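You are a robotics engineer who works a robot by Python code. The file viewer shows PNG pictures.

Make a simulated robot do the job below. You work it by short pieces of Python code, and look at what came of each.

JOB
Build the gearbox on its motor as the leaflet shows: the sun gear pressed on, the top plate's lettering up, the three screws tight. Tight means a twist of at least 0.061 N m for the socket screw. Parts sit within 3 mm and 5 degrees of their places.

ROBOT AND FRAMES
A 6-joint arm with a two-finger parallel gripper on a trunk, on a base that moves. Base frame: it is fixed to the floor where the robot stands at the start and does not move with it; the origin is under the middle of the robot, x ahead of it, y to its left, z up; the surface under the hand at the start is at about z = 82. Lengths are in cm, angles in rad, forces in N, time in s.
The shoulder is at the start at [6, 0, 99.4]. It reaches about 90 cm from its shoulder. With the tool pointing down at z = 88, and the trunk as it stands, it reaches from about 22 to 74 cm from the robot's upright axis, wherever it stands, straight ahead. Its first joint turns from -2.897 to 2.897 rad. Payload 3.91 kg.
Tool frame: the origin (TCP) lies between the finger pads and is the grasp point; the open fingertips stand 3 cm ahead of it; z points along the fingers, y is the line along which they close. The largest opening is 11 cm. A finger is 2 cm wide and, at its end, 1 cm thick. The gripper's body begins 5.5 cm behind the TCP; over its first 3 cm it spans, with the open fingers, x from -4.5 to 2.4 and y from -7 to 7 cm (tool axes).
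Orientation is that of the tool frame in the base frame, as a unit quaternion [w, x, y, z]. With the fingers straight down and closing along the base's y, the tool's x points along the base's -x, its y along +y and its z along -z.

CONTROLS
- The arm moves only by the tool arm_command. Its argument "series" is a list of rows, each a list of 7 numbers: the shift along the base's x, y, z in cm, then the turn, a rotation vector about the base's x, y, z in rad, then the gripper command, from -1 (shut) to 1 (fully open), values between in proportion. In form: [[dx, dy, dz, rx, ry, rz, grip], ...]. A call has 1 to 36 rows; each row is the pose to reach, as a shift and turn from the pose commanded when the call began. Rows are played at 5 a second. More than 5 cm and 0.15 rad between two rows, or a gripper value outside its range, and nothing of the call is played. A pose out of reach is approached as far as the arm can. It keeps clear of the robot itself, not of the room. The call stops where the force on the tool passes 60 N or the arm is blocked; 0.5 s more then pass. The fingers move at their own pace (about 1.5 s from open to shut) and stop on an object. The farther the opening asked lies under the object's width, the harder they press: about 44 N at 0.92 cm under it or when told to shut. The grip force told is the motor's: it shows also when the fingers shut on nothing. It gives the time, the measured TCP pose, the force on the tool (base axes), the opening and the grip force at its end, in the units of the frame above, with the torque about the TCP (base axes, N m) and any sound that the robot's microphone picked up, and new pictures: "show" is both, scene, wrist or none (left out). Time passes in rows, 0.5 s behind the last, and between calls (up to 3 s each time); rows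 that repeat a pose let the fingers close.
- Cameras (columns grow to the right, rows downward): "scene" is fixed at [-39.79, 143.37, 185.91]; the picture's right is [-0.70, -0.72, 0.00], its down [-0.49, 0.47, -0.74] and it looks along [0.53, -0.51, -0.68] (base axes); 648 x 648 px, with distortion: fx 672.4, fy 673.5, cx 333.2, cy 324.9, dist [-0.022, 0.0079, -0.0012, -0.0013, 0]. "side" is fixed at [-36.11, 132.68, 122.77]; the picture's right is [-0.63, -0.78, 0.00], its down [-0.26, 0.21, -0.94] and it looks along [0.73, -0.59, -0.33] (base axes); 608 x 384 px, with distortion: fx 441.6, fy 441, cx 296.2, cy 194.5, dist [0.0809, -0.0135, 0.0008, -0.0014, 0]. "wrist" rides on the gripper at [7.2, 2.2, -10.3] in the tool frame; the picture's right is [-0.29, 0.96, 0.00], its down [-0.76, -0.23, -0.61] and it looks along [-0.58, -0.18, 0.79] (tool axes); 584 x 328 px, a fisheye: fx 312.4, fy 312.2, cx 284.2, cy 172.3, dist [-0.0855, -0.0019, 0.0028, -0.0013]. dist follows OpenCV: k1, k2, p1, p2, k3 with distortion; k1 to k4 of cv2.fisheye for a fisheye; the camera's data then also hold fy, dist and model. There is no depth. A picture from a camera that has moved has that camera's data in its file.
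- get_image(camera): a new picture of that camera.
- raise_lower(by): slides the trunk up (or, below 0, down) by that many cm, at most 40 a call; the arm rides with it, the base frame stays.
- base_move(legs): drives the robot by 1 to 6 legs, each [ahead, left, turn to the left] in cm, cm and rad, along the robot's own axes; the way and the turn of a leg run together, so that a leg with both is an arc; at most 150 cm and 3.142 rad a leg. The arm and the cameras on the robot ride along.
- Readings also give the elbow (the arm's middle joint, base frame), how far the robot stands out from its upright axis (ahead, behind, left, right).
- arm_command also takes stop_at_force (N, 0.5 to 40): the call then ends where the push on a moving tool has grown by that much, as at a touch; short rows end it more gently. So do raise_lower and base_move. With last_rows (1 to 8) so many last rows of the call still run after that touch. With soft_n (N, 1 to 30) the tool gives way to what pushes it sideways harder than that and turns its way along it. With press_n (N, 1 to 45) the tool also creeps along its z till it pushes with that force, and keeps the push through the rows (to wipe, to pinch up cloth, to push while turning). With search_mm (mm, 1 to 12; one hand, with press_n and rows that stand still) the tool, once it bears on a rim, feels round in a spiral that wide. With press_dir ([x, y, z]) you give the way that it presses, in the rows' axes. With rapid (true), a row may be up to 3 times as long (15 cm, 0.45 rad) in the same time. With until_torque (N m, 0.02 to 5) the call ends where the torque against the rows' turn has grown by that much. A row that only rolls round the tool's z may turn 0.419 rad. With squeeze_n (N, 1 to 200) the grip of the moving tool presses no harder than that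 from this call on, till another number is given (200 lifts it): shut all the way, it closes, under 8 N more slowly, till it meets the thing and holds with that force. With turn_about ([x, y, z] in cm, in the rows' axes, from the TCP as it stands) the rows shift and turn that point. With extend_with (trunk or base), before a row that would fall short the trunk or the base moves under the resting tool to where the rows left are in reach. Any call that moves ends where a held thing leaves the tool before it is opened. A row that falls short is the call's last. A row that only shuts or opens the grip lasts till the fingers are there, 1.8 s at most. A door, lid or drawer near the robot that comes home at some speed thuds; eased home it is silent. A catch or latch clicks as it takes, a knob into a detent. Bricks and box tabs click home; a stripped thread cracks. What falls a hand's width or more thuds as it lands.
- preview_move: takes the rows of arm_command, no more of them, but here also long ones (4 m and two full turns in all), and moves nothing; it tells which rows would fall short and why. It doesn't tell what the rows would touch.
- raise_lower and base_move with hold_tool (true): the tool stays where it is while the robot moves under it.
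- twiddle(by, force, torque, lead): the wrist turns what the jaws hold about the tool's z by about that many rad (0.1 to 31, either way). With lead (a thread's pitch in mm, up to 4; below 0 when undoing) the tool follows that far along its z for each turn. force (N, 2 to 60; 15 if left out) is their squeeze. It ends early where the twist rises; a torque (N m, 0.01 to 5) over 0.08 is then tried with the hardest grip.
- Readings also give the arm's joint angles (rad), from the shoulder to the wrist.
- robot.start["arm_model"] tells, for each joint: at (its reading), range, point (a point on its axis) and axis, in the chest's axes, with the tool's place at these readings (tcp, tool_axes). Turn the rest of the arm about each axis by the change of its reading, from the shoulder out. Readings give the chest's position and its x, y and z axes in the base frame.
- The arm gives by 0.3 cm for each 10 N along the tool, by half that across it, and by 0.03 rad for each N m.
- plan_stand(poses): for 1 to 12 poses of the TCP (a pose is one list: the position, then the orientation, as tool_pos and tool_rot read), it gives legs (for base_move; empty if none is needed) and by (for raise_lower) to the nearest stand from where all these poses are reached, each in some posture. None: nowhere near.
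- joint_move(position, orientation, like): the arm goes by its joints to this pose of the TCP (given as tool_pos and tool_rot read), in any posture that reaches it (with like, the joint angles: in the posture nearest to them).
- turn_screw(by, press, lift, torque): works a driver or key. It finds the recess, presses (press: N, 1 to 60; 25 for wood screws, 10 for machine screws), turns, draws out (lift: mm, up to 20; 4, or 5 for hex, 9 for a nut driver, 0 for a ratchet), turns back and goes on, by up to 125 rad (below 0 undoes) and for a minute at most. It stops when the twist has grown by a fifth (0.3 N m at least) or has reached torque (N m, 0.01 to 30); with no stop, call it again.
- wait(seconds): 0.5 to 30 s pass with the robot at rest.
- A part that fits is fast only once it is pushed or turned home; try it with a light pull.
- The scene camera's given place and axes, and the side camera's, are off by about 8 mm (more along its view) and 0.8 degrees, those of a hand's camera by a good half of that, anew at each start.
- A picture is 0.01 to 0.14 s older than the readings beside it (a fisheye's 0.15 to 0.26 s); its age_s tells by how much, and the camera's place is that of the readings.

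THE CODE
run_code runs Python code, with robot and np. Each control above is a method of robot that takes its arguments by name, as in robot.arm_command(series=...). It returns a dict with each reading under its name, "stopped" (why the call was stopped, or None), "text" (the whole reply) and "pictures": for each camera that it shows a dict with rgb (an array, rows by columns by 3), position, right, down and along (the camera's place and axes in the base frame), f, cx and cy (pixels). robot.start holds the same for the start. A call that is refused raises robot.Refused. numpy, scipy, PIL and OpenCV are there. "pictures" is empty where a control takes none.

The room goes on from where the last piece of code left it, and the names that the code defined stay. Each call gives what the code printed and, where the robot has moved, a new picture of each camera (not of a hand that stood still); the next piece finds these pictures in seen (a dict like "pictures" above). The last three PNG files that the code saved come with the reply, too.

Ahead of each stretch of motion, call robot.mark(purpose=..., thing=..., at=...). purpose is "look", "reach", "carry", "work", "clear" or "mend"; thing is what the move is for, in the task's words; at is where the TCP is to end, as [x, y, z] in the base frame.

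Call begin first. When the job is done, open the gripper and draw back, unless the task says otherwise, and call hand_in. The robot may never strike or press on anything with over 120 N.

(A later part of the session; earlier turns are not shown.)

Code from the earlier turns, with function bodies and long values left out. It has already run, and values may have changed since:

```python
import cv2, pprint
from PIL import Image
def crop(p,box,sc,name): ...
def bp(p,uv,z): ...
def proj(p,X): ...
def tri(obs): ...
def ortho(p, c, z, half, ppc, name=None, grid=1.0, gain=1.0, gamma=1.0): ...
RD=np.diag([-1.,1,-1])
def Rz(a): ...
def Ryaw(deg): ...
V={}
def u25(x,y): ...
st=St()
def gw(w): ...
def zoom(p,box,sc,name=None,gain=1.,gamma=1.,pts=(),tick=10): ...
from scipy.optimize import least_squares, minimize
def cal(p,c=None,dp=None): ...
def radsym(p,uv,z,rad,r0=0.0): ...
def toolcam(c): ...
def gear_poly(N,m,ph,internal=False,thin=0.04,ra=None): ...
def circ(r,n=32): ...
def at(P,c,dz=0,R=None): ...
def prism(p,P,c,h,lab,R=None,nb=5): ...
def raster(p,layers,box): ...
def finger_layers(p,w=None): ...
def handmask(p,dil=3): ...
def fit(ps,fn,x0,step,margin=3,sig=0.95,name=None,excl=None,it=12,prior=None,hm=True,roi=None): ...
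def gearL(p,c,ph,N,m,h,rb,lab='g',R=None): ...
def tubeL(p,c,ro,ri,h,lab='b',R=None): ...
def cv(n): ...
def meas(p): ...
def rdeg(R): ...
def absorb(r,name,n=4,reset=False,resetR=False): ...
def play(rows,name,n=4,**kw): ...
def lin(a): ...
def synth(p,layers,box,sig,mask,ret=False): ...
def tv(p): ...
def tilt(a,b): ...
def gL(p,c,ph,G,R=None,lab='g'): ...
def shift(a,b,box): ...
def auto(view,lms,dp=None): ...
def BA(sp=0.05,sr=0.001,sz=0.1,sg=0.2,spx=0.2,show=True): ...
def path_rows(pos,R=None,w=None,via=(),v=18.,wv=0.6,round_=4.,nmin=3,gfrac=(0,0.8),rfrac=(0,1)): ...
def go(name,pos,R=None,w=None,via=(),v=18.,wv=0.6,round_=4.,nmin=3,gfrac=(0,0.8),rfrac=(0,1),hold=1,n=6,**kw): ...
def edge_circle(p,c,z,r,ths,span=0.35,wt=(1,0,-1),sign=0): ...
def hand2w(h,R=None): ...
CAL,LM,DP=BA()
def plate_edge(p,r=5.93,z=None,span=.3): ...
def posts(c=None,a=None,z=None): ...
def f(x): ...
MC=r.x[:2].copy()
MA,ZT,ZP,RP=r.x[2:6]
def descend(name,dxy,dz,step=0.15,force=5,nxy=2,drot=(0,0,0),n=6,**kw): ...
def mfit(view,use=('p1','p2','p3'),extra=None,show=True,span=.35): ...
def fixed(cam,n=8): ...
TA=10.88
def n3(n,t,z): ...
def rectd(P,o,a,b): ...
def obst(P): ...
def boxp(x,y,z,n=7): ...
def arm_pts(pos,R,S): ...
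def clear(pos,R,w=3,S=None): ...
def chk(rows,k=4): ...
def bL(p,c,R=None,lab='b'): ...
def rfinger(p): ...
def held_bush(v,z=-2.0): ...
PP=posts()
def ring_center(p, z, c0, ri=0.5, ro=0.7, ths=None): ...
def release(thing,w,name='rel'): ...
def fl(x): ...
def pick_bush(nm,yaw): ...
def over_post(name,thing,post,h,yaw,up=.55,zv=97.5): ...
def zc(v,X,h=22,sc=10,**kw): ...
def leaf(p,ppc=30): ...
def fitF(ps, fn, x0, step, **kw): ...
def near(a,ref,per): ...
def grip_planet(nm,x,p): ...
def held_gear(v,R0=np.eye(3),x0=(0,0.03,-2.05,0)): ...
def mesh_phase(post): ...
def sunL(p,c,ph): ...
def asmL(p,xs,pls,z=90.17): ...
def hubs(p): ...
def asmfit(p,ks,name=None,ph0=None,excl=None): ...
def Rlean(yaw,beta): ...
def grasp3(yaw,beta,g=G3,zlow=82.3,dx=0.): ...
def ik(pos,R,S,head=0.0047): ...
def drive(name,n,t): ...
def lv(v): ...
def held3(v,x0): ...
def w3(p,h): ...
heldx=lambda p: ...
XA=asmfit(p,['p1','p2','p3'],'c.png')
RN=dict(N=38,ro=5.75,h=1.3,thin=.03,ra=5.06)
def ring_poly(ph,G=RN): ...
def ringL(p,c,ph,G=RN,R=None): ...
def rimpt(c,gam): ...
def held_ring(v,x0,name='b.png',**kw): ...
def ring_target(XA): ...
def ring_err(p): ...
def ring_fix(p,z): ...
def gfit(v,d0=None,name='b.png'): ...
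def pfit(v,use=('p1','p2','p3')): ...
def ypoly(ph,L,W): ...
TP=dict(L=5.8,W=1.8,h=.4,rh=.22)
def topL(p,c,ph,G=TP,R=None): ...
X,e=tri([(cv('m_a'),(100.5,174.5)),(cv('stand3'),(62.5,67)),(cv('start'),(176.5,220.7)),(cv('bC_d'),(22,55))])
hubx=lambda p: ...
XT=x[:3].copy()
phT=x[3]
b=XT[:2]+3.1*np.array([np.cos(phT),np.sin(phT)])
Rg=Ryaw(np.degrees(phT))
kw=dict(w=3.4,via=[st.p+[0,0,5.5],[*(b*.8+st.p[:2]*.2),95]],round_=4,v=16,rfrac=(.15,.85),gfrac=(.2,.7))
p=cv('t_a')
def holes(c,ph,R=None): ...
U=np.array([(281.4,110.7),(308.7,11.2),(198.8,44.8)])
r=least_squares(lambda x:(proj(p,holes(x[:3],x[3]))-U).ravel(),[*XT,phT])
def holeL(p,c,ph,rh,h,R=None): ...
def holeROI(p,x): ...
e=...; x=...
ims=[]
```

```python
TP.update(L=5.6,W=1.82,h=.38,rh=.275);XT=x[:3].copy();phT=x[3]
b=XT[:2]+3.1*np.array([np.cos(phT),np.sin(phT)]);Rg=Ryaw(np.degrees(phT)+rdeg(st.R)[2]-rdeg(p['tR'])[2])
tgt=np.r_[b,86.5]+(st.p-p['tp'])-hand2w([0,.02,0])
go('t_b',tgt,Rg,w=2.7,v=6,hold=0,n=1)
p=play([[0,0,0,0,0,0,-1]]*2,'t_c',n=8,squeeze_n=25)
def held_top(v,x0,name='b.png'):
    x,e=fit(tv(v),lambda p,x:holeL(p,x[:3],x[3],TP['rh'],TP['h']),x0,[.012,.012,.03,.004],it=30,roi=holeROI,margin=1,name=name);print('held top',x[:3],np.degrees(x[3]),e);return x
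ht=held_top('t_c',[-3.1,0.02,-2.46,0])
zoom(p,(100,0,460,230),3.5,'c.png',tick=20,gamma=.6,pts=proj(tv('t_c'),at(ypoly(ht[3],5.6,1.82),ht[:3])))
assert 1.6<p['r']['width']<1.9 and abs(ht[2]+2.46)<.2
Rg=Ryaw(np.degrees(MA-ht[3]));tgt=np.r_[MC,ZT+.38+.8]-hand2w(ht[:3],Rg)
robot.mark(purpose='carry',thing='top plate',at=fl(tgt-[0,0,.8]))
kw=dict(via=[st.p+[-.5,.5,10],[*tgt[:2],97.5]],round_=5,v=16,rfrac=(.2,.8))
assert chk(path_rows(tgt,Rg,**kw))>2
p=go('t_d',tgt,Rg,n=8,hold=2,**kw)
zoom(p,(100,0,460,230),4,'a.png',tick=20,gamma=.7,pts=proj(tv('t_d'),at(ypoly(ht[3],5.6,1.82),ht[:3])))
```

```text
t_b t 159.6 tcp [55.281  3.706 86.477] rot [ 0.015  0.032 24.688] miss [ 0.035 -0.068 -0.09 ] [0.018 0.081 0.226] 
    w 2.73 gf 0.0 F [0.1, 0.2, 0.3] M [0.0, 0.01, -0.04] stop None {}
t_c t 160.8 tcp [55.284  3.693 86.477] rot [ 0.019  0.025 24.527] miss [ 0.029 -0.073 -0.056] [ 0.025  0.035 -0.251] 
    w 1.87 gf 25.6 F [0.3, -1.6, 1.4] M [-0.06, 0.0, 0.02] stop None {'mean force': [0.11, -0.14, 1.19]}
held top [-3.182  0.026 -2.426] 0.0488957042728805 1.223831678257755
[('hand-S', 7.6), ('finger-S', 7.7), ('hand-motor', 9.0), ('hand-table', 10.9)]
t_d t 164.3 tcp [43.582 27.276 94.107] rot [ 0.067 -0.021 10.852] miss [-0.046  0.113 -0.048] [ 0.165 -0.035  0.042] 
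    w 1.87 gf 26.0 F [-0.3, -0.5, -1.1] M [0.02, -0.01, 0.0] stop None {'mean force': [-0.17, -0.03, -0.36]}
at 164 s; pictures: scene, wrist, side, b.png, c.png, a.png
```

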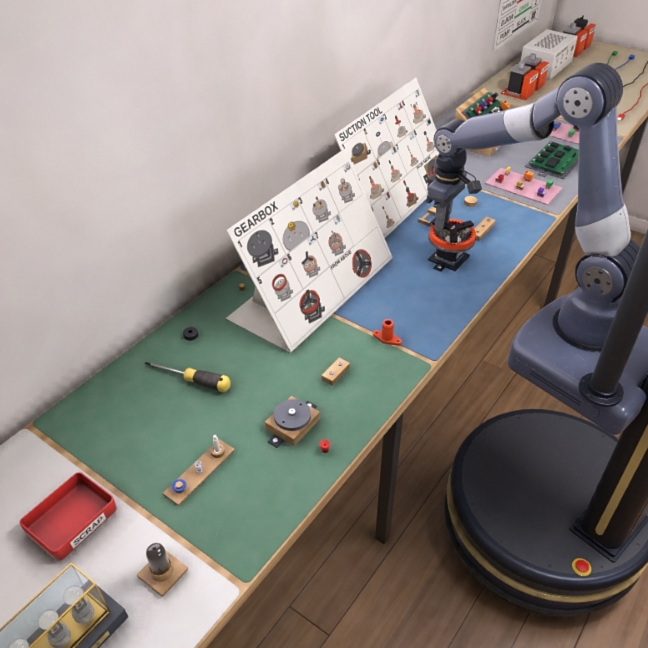

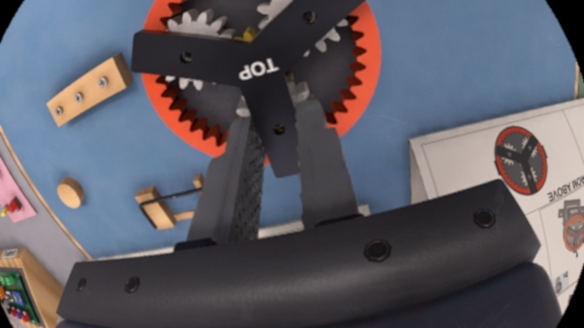

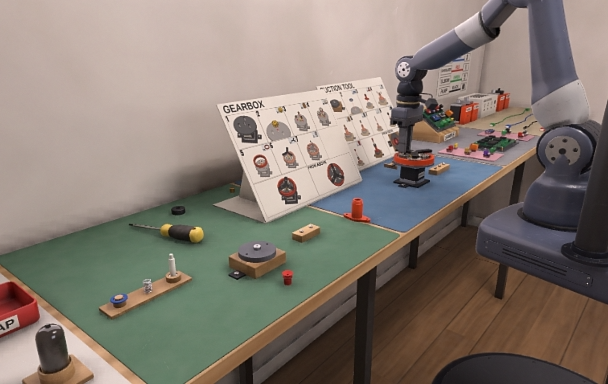

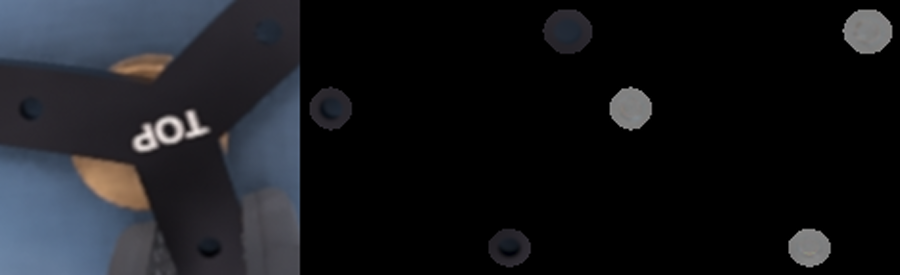

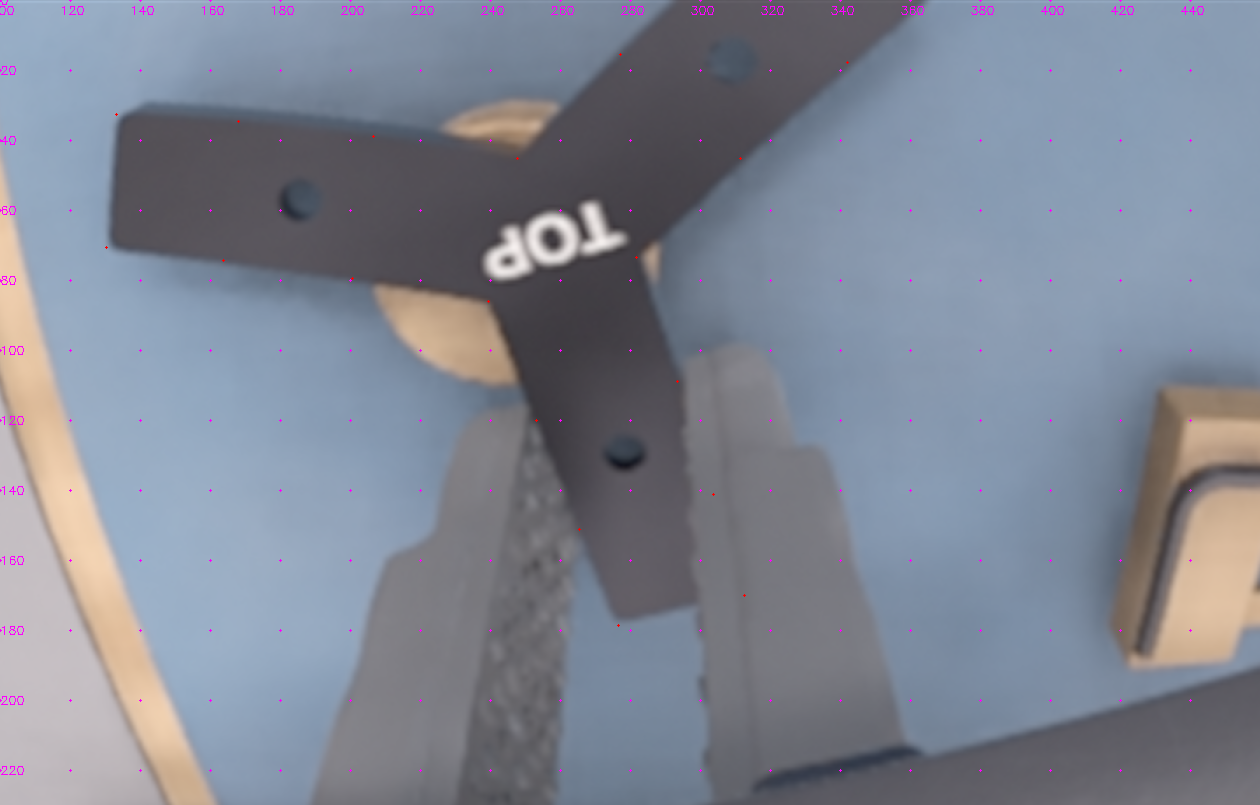

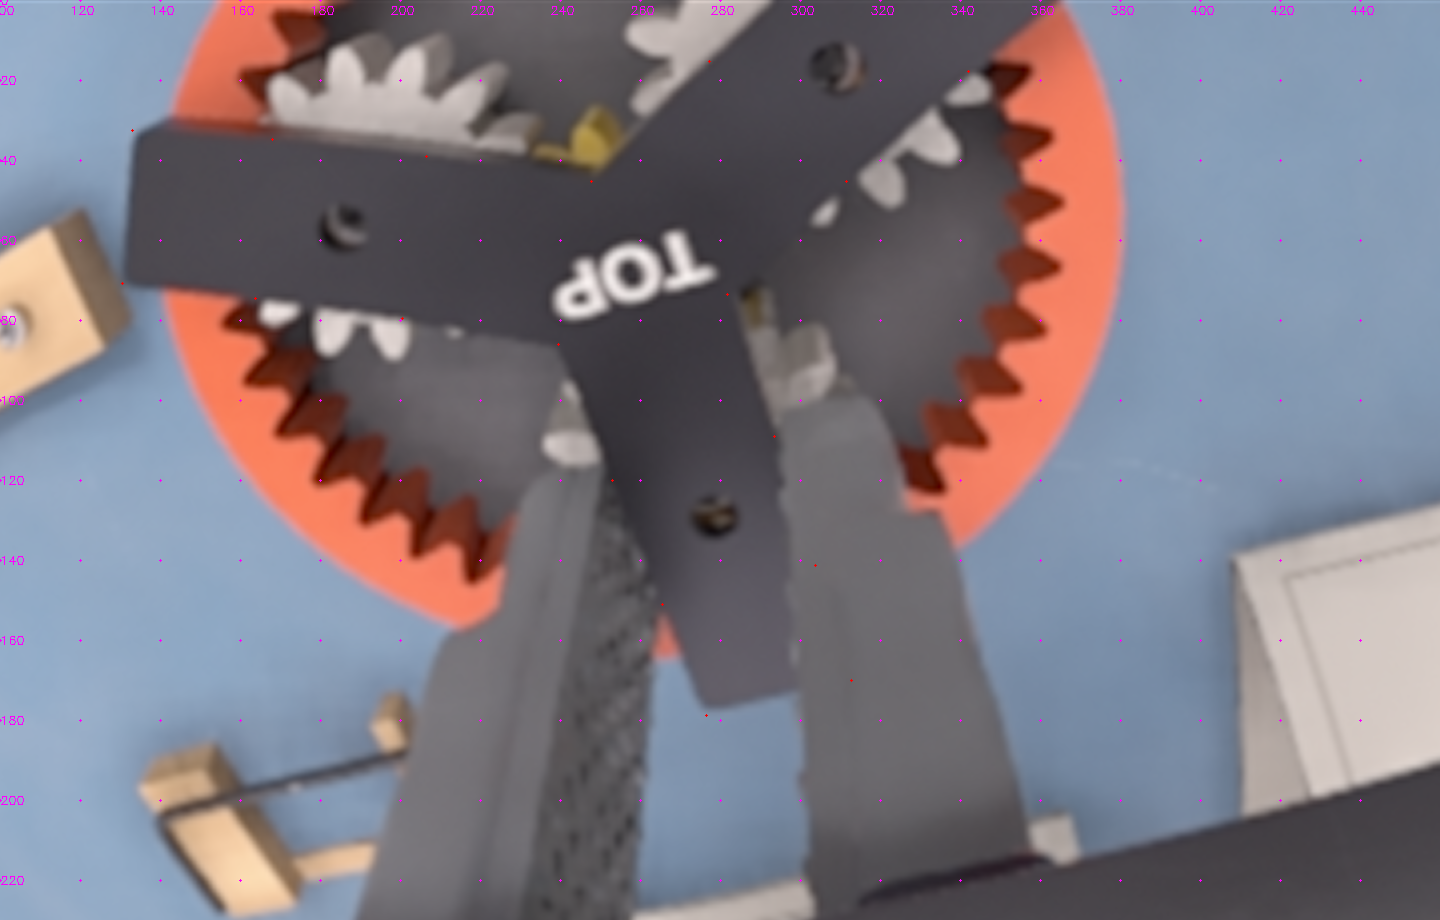

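```python
def plate_excl(p,c,ph): return prism(p,ypoly(ph,5.65,1.9),c,.4,'y',nb=1)
def ring_edge(p,c,excl=None,span=.25):
    ths=np.radians(np.arange(0,360,2.5));ok=[(p['position'][:2]-c)@np.array([np.cos(t),np.sin(t)])<3.2 for t in ths]
    e=edge_circle(p,c,90.15,5.7,ths[ok],span,sign=-1)
    if excl is not None:
        im,_=raster(p,excl,(0,0,584,328));m=cv2.dilate((im[4::8,4::8]>0).astype(np.uint8),np.ones((11,11),np.uint8));e=e[m[e[:,1].astype(int),e[:,0].astype(int)]==0]
    return e
p=cv('r_h');e=ring_edge(p,MC);P=bp(p,e,90.15)[:,:2]
r=least_squares(lambda x:np.linalg.norm(P-x[:2],axis=1)-x[2],[*MC,5.7],loss='soft_l1',f_scale=.01);print('ring edge r_h',r.x[:2]-MC,r.x[2],len(e),r.fun.std());RC=r.x.copy()
p=cal(V['t_d']);ex=plate_excl(p,p['tp']+hand2w(ht[:3],p['tR']),MA);e=ring_edge(p,MC,ex)
r=least_squares(lambda d:np.r_[(np.linalg.norm(bp(cal(V['t_d'],dp=np.r_[d,0,0,0]),e,90.15)[:,:2]-RC[:2],axis=1)-RC[2])/.02,d/.1],np.zeros(3),loss='soft_l1');print('by ring edge',r.x,len(e),r.fun[:-3].std()*.02)
def allL(p,x):
    R2=Rz(x[3])[:2,:2];pl=[[*(R2@(y[:2]-MC)+MC+x[:2]),y[2]+x[3]] for y in XB[1:].reshape(-1,3)]
    A=asmL(p,np.r_[MC+[.015,0]+x[:2],XB[0]+x[3]],np.array(pl),90.17+x[2]);B=ringL(p,[*(XRG[:2]+x[:2]),90.15+x[2]],XRG[2]+x[3])
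    top=lambda l:l[0][-1] in 'th'
    return [l for l in B if not top(l)]+[l for l in A if not top(l)]+[l for l in B+A if top(l)]
p=cv('r_h');XB=XA.copy();XRG=np.r_[MC+[.02,0],np.radians(44.35)]
def fnB(p,x):
    global XB,XRG
    XB=x[:10];XRG=x[10:];return allL(p,np.zeros(4))
x,e=fit(p,fnB,np.r_[XB,XRG],[.012]*12+[.003],it=16,excl=hubs,margin=2);XB=x[:10].copy();XRG=x[10:].copy();print(XB-XA,XRG[:2]-MC,np.degrees(XRG[2]),e)
def afit(v,pc=None,pph=None,name='b.png'):
    p0=cal(V[v]);pc=p0['tp']+hand2w(ht[:3],p0['tR']) if pc is None else pc
    x,e=fit(p0,allL,np.zeros(4),[.012,.012,.025,.003],it=20,excl=lambda p:plate_excl(p,pc,MA if pph is None else pph),name=name,margin=2)
    tp=Rz(-x[3])@(p0['tp']-np.r_[MC+x[:2],x[2]])+np.r_[MC,0];DP[v]=np.r_[tp-p0['tp'],0,0,-x[3]];print('afit',DP[v][:3],np.degrees(DP[v][5]),e);return cv(v)
p=afit('t_d')
def top_err(p): return p['tp']+hand2w(ht[:3],p['tR'])-np.r_[MC,ZT+.38],rdeg(p['tR'])[2]+np.degrees(ht[3]-MA)
print(top_err(p))
def holeview(p,name):
    ims=[]
    for k in('p2','p3','p1'):
        u=np.round(proj(p,PP[k]+[0,0,.4])).astype(int);ims.append(zoom(p,(u[0]-14,u[1]-14,u[0]+14,u[1]+14),16,gain=2,gamma=.7,tick=0,pts=proj(p,at(circ(.22,24),PP[k]))))
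    Image.fromarray(np.hstack(ims)).save(name)
holeview(p,'a.png')
```

```text
ring edge r_h [ 0.029 -0.003] 5.722935423196775 49 0.0035740466401019072
by ring edge [-0.027  0.119 -0.012] 50 0.006630248789333022
[-0.003 -0.022  0.019 -0.008  0.008  0.068  0.015  0.034 -0.003  0.004] [ 0.027 -0.001] 44.35567744707646 10.109917549550222
afit [-0.045  0.139 -0.063] 0.050967071964107206 12.510432594933743
(array([-0.063,  0.185,  0.716]), np.float64(0.06836866340242764))
at 164 s; pictures: b.png, a.png
```

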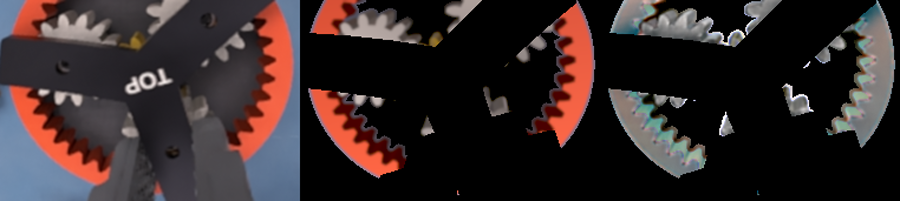

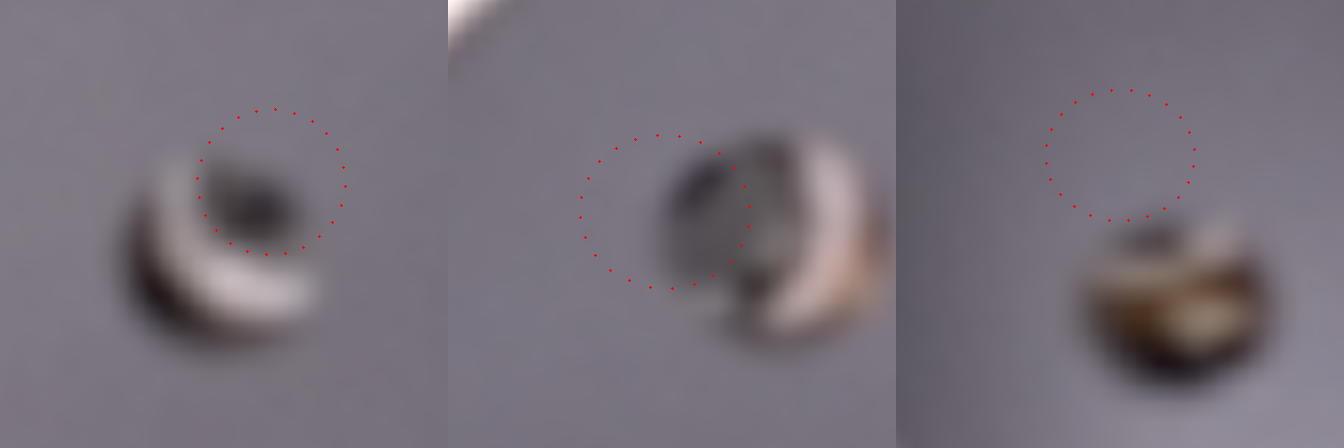

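```python
def ring_pose(v):
    p=cv(v);ex=plate_excl(p,p['tp']+hand2w(ht[:3],p['tR']),MA);e=ring_edge(p,MC,ex)
    r=least_squares(lambda d:np.r_[(np.linalg.norm(bp(cal(V[v],dp=np.r_[d,0,0,0]),e,90.15)[:,:2]-RC[:2],axis=1)-RC[2])/.02,d/.1],np.zeros(3),loss='soft_l1');return cal(V[v],dp=np.r_[r.x,0,0,0])
go('t_e',st.p+[.05,-.14,-.55],v=3,n=8,hold=1)
p=afit('t_e');print(top_err(p),top_err(ring_pose('t_e')));holeview(p,'a.png')
```

```text
t_e t 165.4 tcp [43.655 27.158 93.607] rot [ 0.069 -0.032 10.843] miss [0.029 0.119 0.093] [ 0.105 -0.046  0.003] 
    w 1.87 gf 26.1 F [-1.0, -0.5, -0.6] M [0.0, 0.02, 0.02] stop None {}
afit [-0.061  0.152 -0.072] 0.05182219985134474 14.907455637799211
(array([-0.005,  0.08 ,  0.207]), np.float64(0.06017658998338149)) (array([-0.008,  0.081,  0.218]), np.float64(0.008354397668224323))
at 165 s; pictures: scene, wrist, side, b.png, a.png
```

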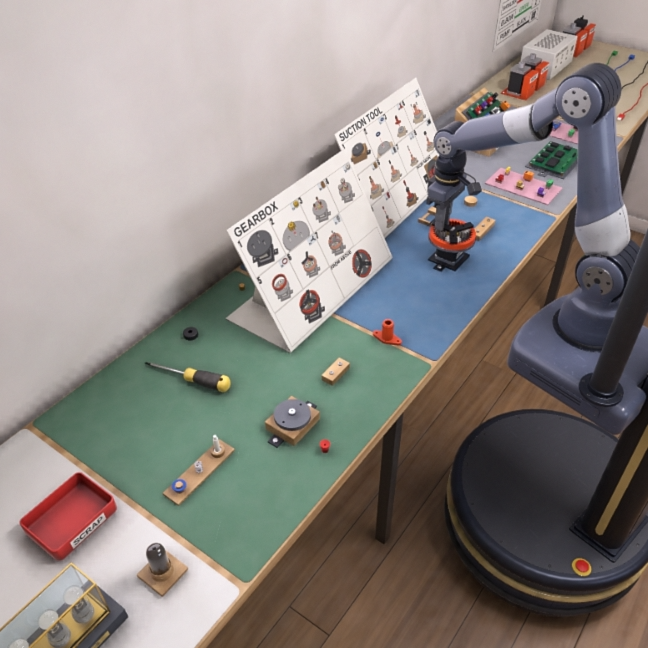

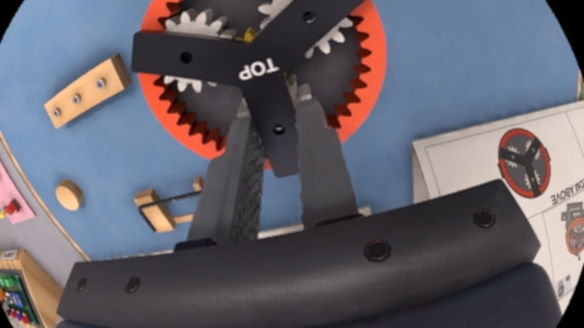

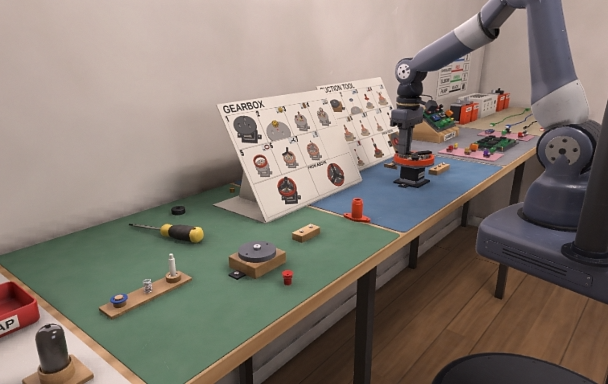

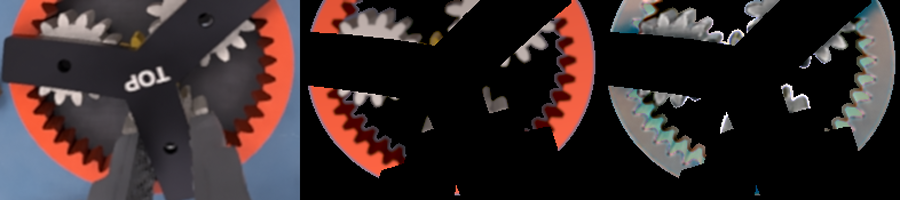

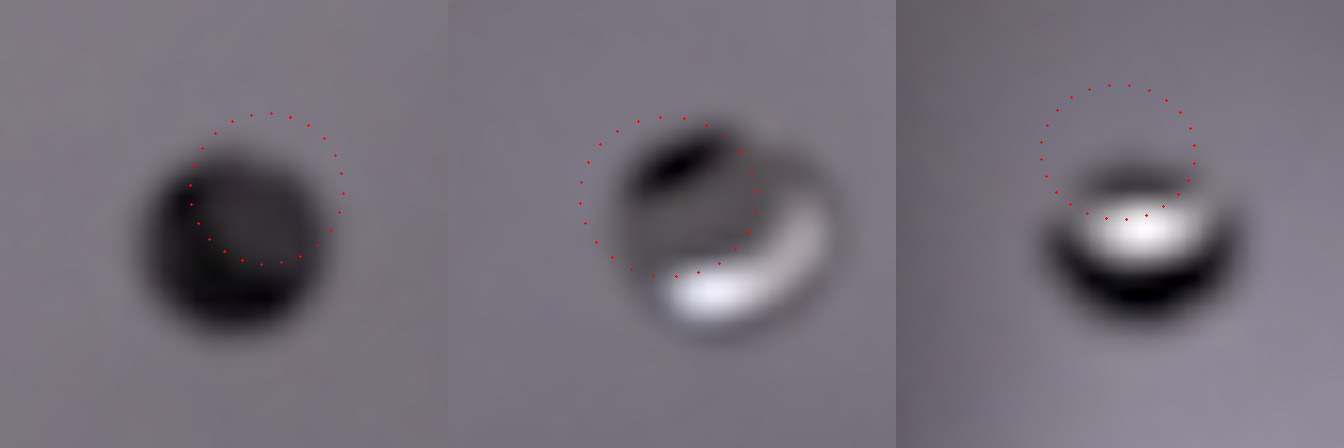

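```python
d=np.array([.005,-.07])
rows=[[*d,-.02,0,0,0,-1],[*d,-.05,0,0,0,-1]]+[[*d,-z,0,0,0,-1] for z in np.arange(.1,.62,.07)]
play(rows,'t_f',n=10,stop_at_force=3)
p=afit('t_f');print(top_err(p),top_err(ring_pose('t_f')));holeview(p,'a.png')
print(shift(V['t_c'],V['t_f'],(235,52,283,84)))
zoom(p,(100,0,460,230),4,'c.png',tick=20,gamma=.7,pts=proj(tv('t_f'),at(ypoly(ht[3],5.6,1.82),ht[:3])))
```

```text
t_f t 167.1 tcp [43.581 27.157 93.386] rot [ 0.092 -0.057 10.858] miss [-0.072  0.099  0.392] [ 0.124 -0.083  0.039] 
    w 1.87 gf 26.4 F [1.0, 0.0, 1.1] M [0.03, -0.03, -0.05] stop stopped in row 6: the force on the tool changed by as much as was asked; the commanded pose now lies on the row's line, as far along as the tool got {'stopped in row 6': "the force on the tool changed by as much as was asked; the commanded pose now lies on the row's line, as far along as the tool got"}
afit [ 0.016  0.077 -0.056] 0.0015469637525927491 15.656811250239777
(array([-0.001,  0.007, -0.   ]), np.float64(0.025156206309842943)) (array([-0.011,  0.011,  0.019]), np.float64(0.02360924301737377))
[0.04  0.068]
at 167 s; pictures: scene, wrist, side, b.png, a.png, c.png
```

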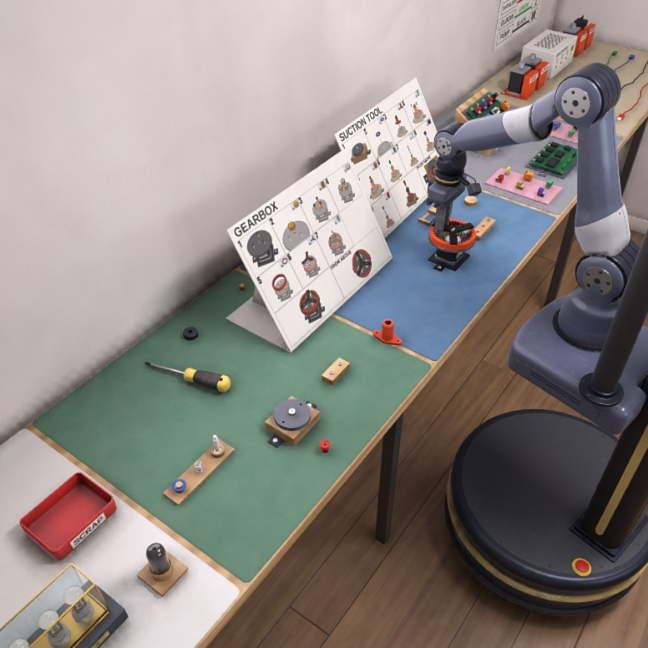

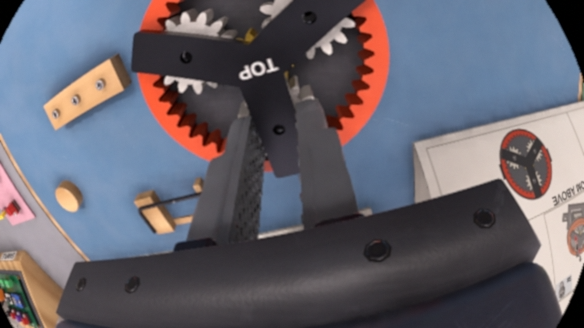

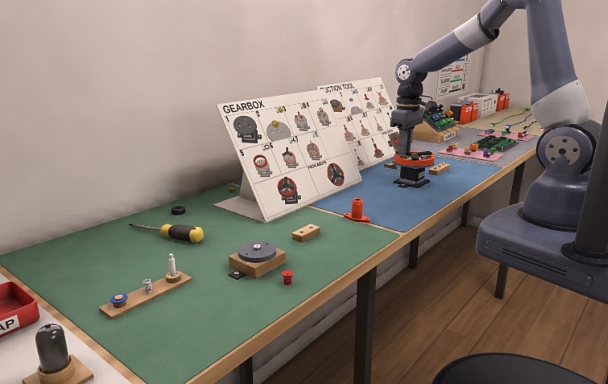

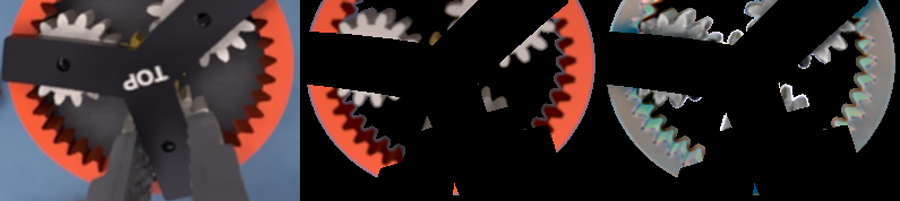

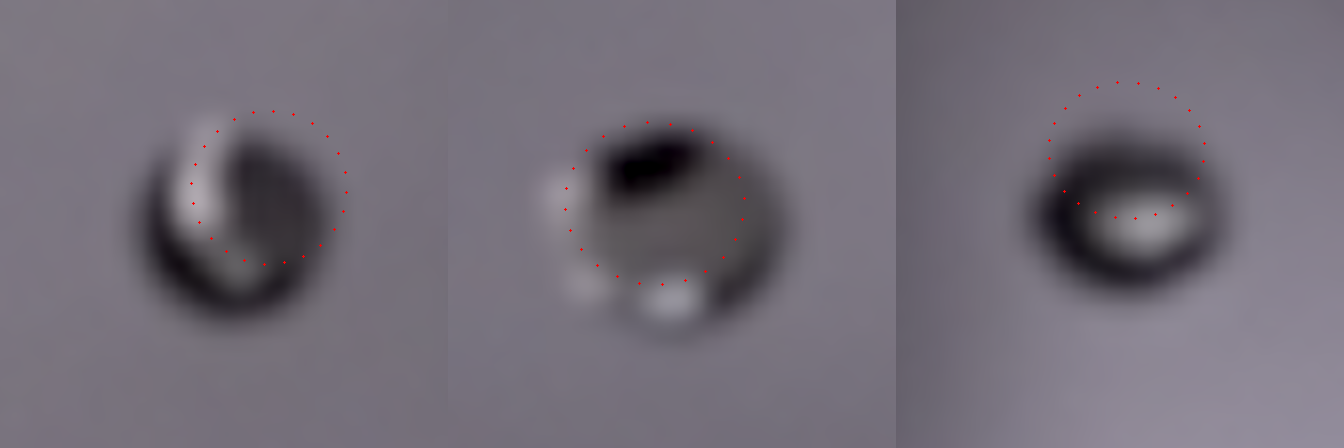

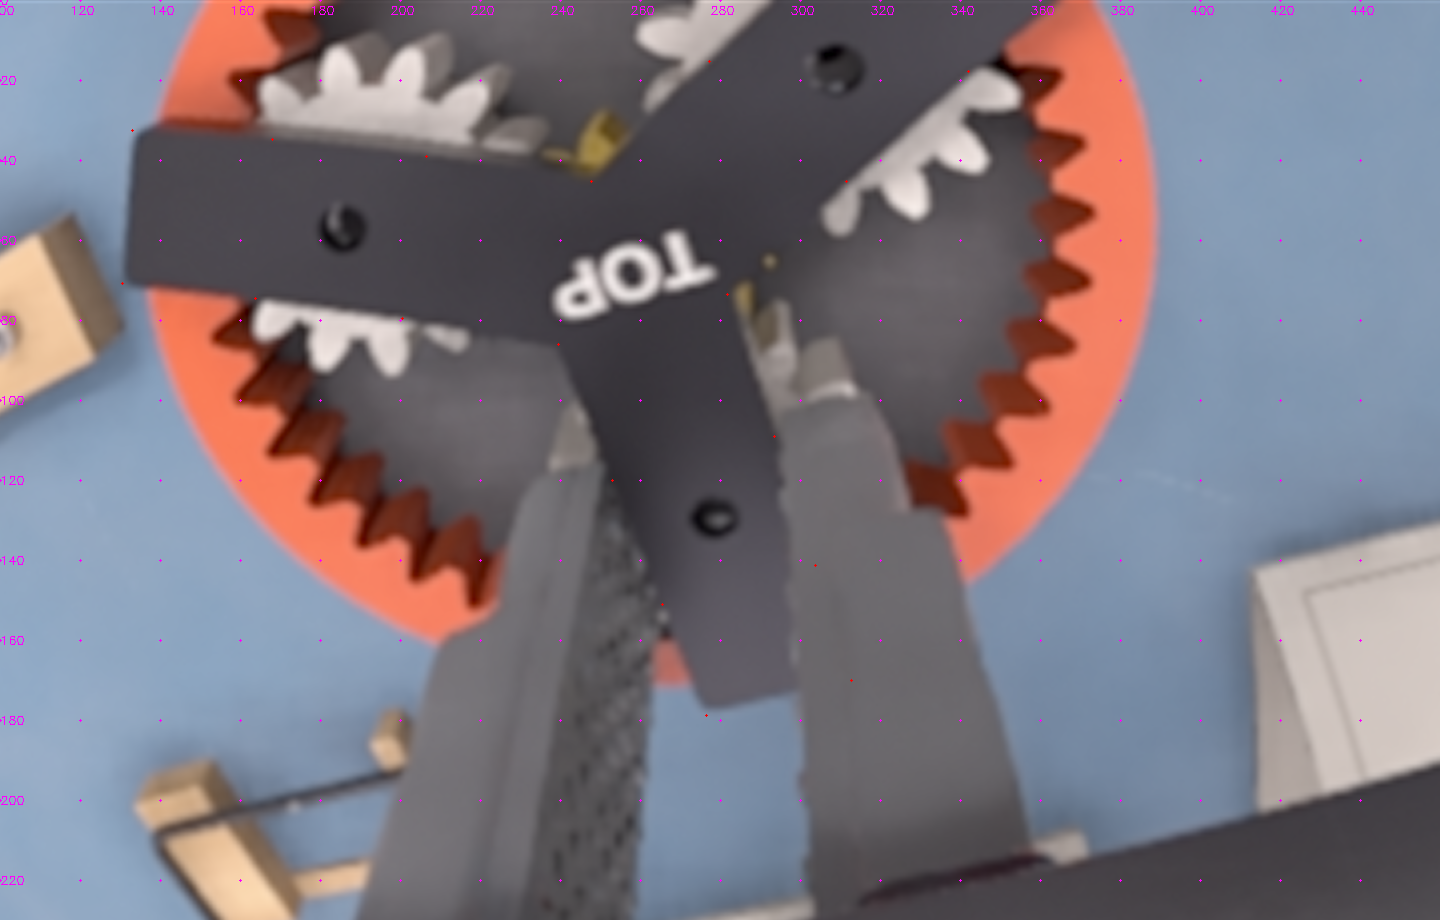

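```python
robot.mark(purpose='clear',thing='top plate',at=fl(st.p+[0,0,4]))
play([[0,0,0,0,0,0,gw(2.6)]]*2,'t_g',n=10)
p=afit('t_g')
def plate_pose(p,excl=None,name=None):
    def fn(p,x):
        R=Rz(x[2]);return allL(p,np.zeros(4))+prism(p,ypoly(x[2],5.55,1.82),[x[0],x[1],ZT+.38],.38,'y',nb=1)
    ex=lambda p:[('x',at(circ(.55),[*PP[k][:2],z])) for k in PP for z in(ZT+.38,ZT+.8)]+[('x',at(np.array([[-.5,-1.1],[.5,-1.1],[.5,1.1],[-.5,1.1]]),[*MC,ZT+.38],0,Rz(MA)))]+(excl(p) if excl else [])
    x,e=fit(p,fn,[*MC,MA],[.012,.012,.003],it=16,excl=ex,roi=lambda p,x:prism(p,ypoly(x[2],5.55,1.82),[x[0],x[1],ZT+.38],.38,'y',nb=1),margin=4,name=name)
    print('plate off',x[:2]-MC,np.degrees(x[2]-MA),e);return x
plate_pose(cv('t_f'));plate_pose(p,name='b.png')
A=[];B=[]
for k in['m_b','m_c','m_d','m_e','m_f','bC_d','bC_e','bA_d','bA_e','bB_d','bB_e','p1_d','p1_e','p1_g','p2_d','p2_e','p2_f','p3_d','p3_e','p3_f','p3_g','r_e','r_f','r_h','t_d','t_e','t_f','t_g']:
    q=cv(k);A.append(np.c_[np.eye(3),q['tR']@RD]);B.append(meas(V[k])[0]-q['tp'])
A=np.vstack(A);B=np.concatenate(B);sol=np.linalg.lstsq(A,B,rcond=None)[0];sg=(A@sol-B).std();print('true TCP in hand frame',sol[3:],'world bias',sol[:3],sg,sg*np.sqrt(np.diag(np.linalg.inv(A.T@A))))
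vs=['m_a','m_b','m_e','bA_d','bA_e','p1_d','p1_e','t_g','bC_d','bC_e'];SCW={}
for nm,u in dict(sc1=u25(372,187),sc2=u25(311,217),sc3=u25(259,245)).items():
    X=bp(cv('m_a'),u,84.0)
    for it in range(2):
        ob=[]
        for v in vs:
            q=cv(v);uu=proj(q,X)
            if 7<uu[1]<300: ob.append((q,radsym(q,uu,X[2],.45)))
        X,e=tri(ob)
    SCW[nm]=X;print(nm,X,np.abs(e).max())
ims=[np.hstack([zc(v,SCW[k],14,14) for k in SCW]) for v in('m_e','bC_e','t_g')];Image.fromarray(np.vstack(ims)).save('a.png')
```

```text
t_g t 167.9 tcp [43.653 27.113 93.335] rot [ 0.073 -0.032 10.862] miss [ 0.111 -0.068 -0.078] [0.023 0.005 0.032] 
    w 2.56 gf 0.1 F [0.4, 0.3, -0.4] M [-0.01, 0.02, 0.02] stop None {'mean force': [0.15, 0.05, 0.39]}
afit [-0.074  0.088 -0.062] 0.03139967755558764 17.0783495064036
plate off [ 0.047 -0.046] -0.6739885524150381 16.152400235450372
plate off [ 0.03 -0.02] -0.41860615975002785 16.271898186811296
true TCP in hand frame [-0.064  0.059  0.074] world bias [ 0.101 -0.066 -0.064] 0.04928729745805552 [0.02  0.014 0.055 0.018 0.016 0.055]
sc1 [41.418 13.787 84.087] 1.1
sc2 [42.098 10.53  83.883] 0.4
sc3 [42.532  7.879 84.171] 1.6
at 168 s; pictures: scene, wrist, side, b.png, a.png
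```

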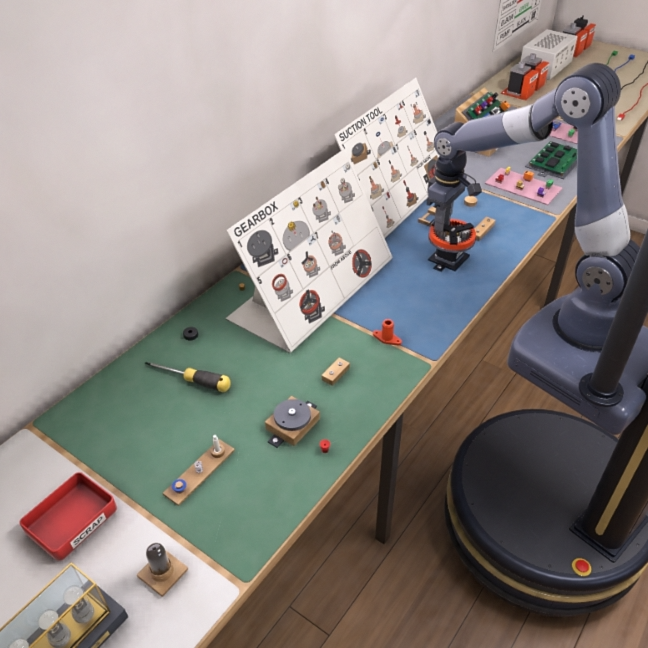

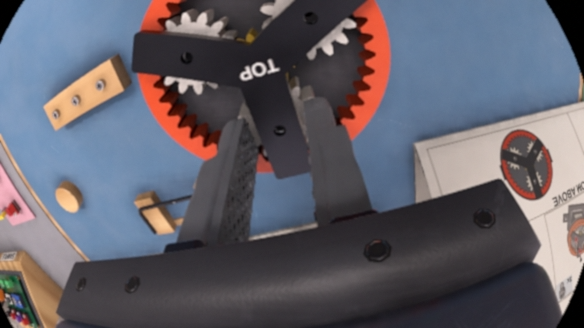

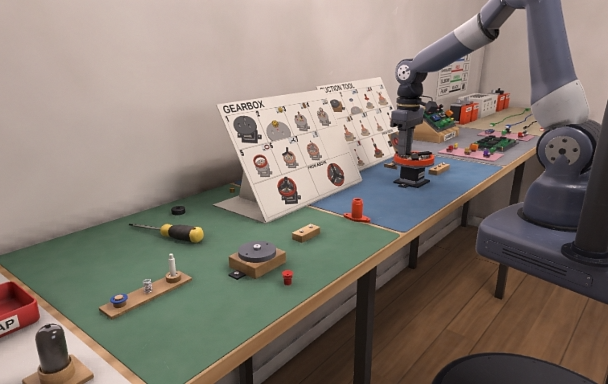

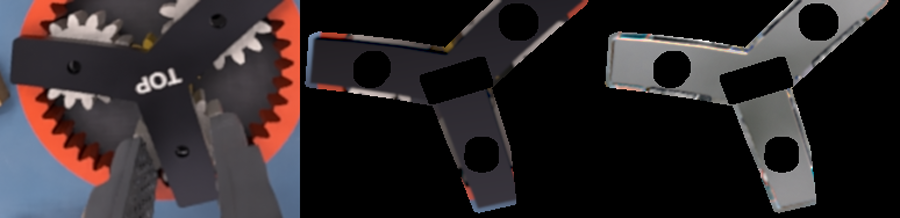

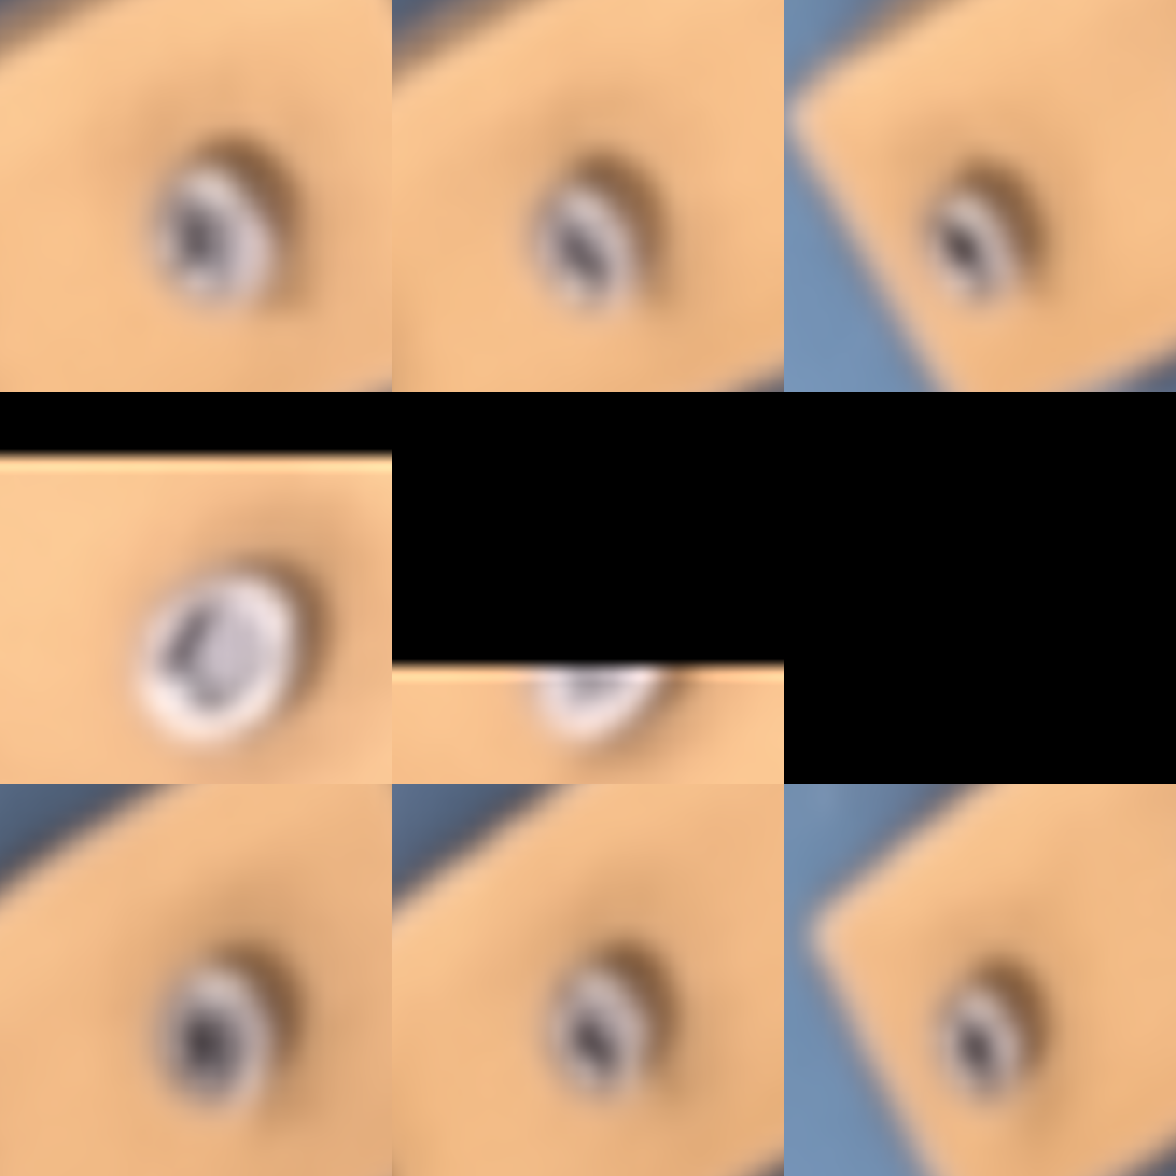

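```python
print('label',shift(V['t_f'],V['t_g'],(235,52,283,84)),'ring',shift(V['t_f'],V['t_g'],(345,30,400,110)),shift(V['t_f'],V['t_g'],(140,95,200,160)),'arm end',shift(V['t_f'],V['t_g'],(132,26,142,60)))
AX=np.array([-0.05,0.03,0])
Rg=Ryaw(TA+75);b=np.array([41.45,13.7])-hand2w(AX,Rg)[:2]
robot.mark(purpose='reach',thing='screw',at=fl([*b,86.7]))
kw=dict(w=2.0,via=[st.p+[0,0,4.5],[*b,97]],round_=3.5,v=12,rfrac=(.15,.85),gfrac=(.3,.7))
assert chk(path_rows([*b,88.0],Rg,**kw))>1.5
go('s1_a',[*b,88.0],Rg,n=10,hold=2,**kw);p=cv('s1_a')
crop(p,(0,0,584,328),2.5,'a.png');zoom(p,(230,20,330,150),8,'b.png')
```

```text
label [0.818 0.692] ring [1.131 0.786] [0.394 0.843] arm end [0.67  0.404]
[('hand-motor', 3.8), ('neck-motor', 8.4), ('hand-table', 11.4), ('hand-G', 11.6)]
s1_a t 172.2 tcp [41.489 13.749 88.035] rot [-0.008 -0.024 85.798] miss [0.011 0.003 0.065] [ 0.023 -0.051 -0.197] 
    w 1.97 gf 0.0 F [-0.3, -0.5, 0.0] M [0.02, -0.01, 0.03] stop None {'mean force': [-0.22, -0.11, 0.24]}
at 172 s; pictures: scene, wrist, side, a.png, b.png
```

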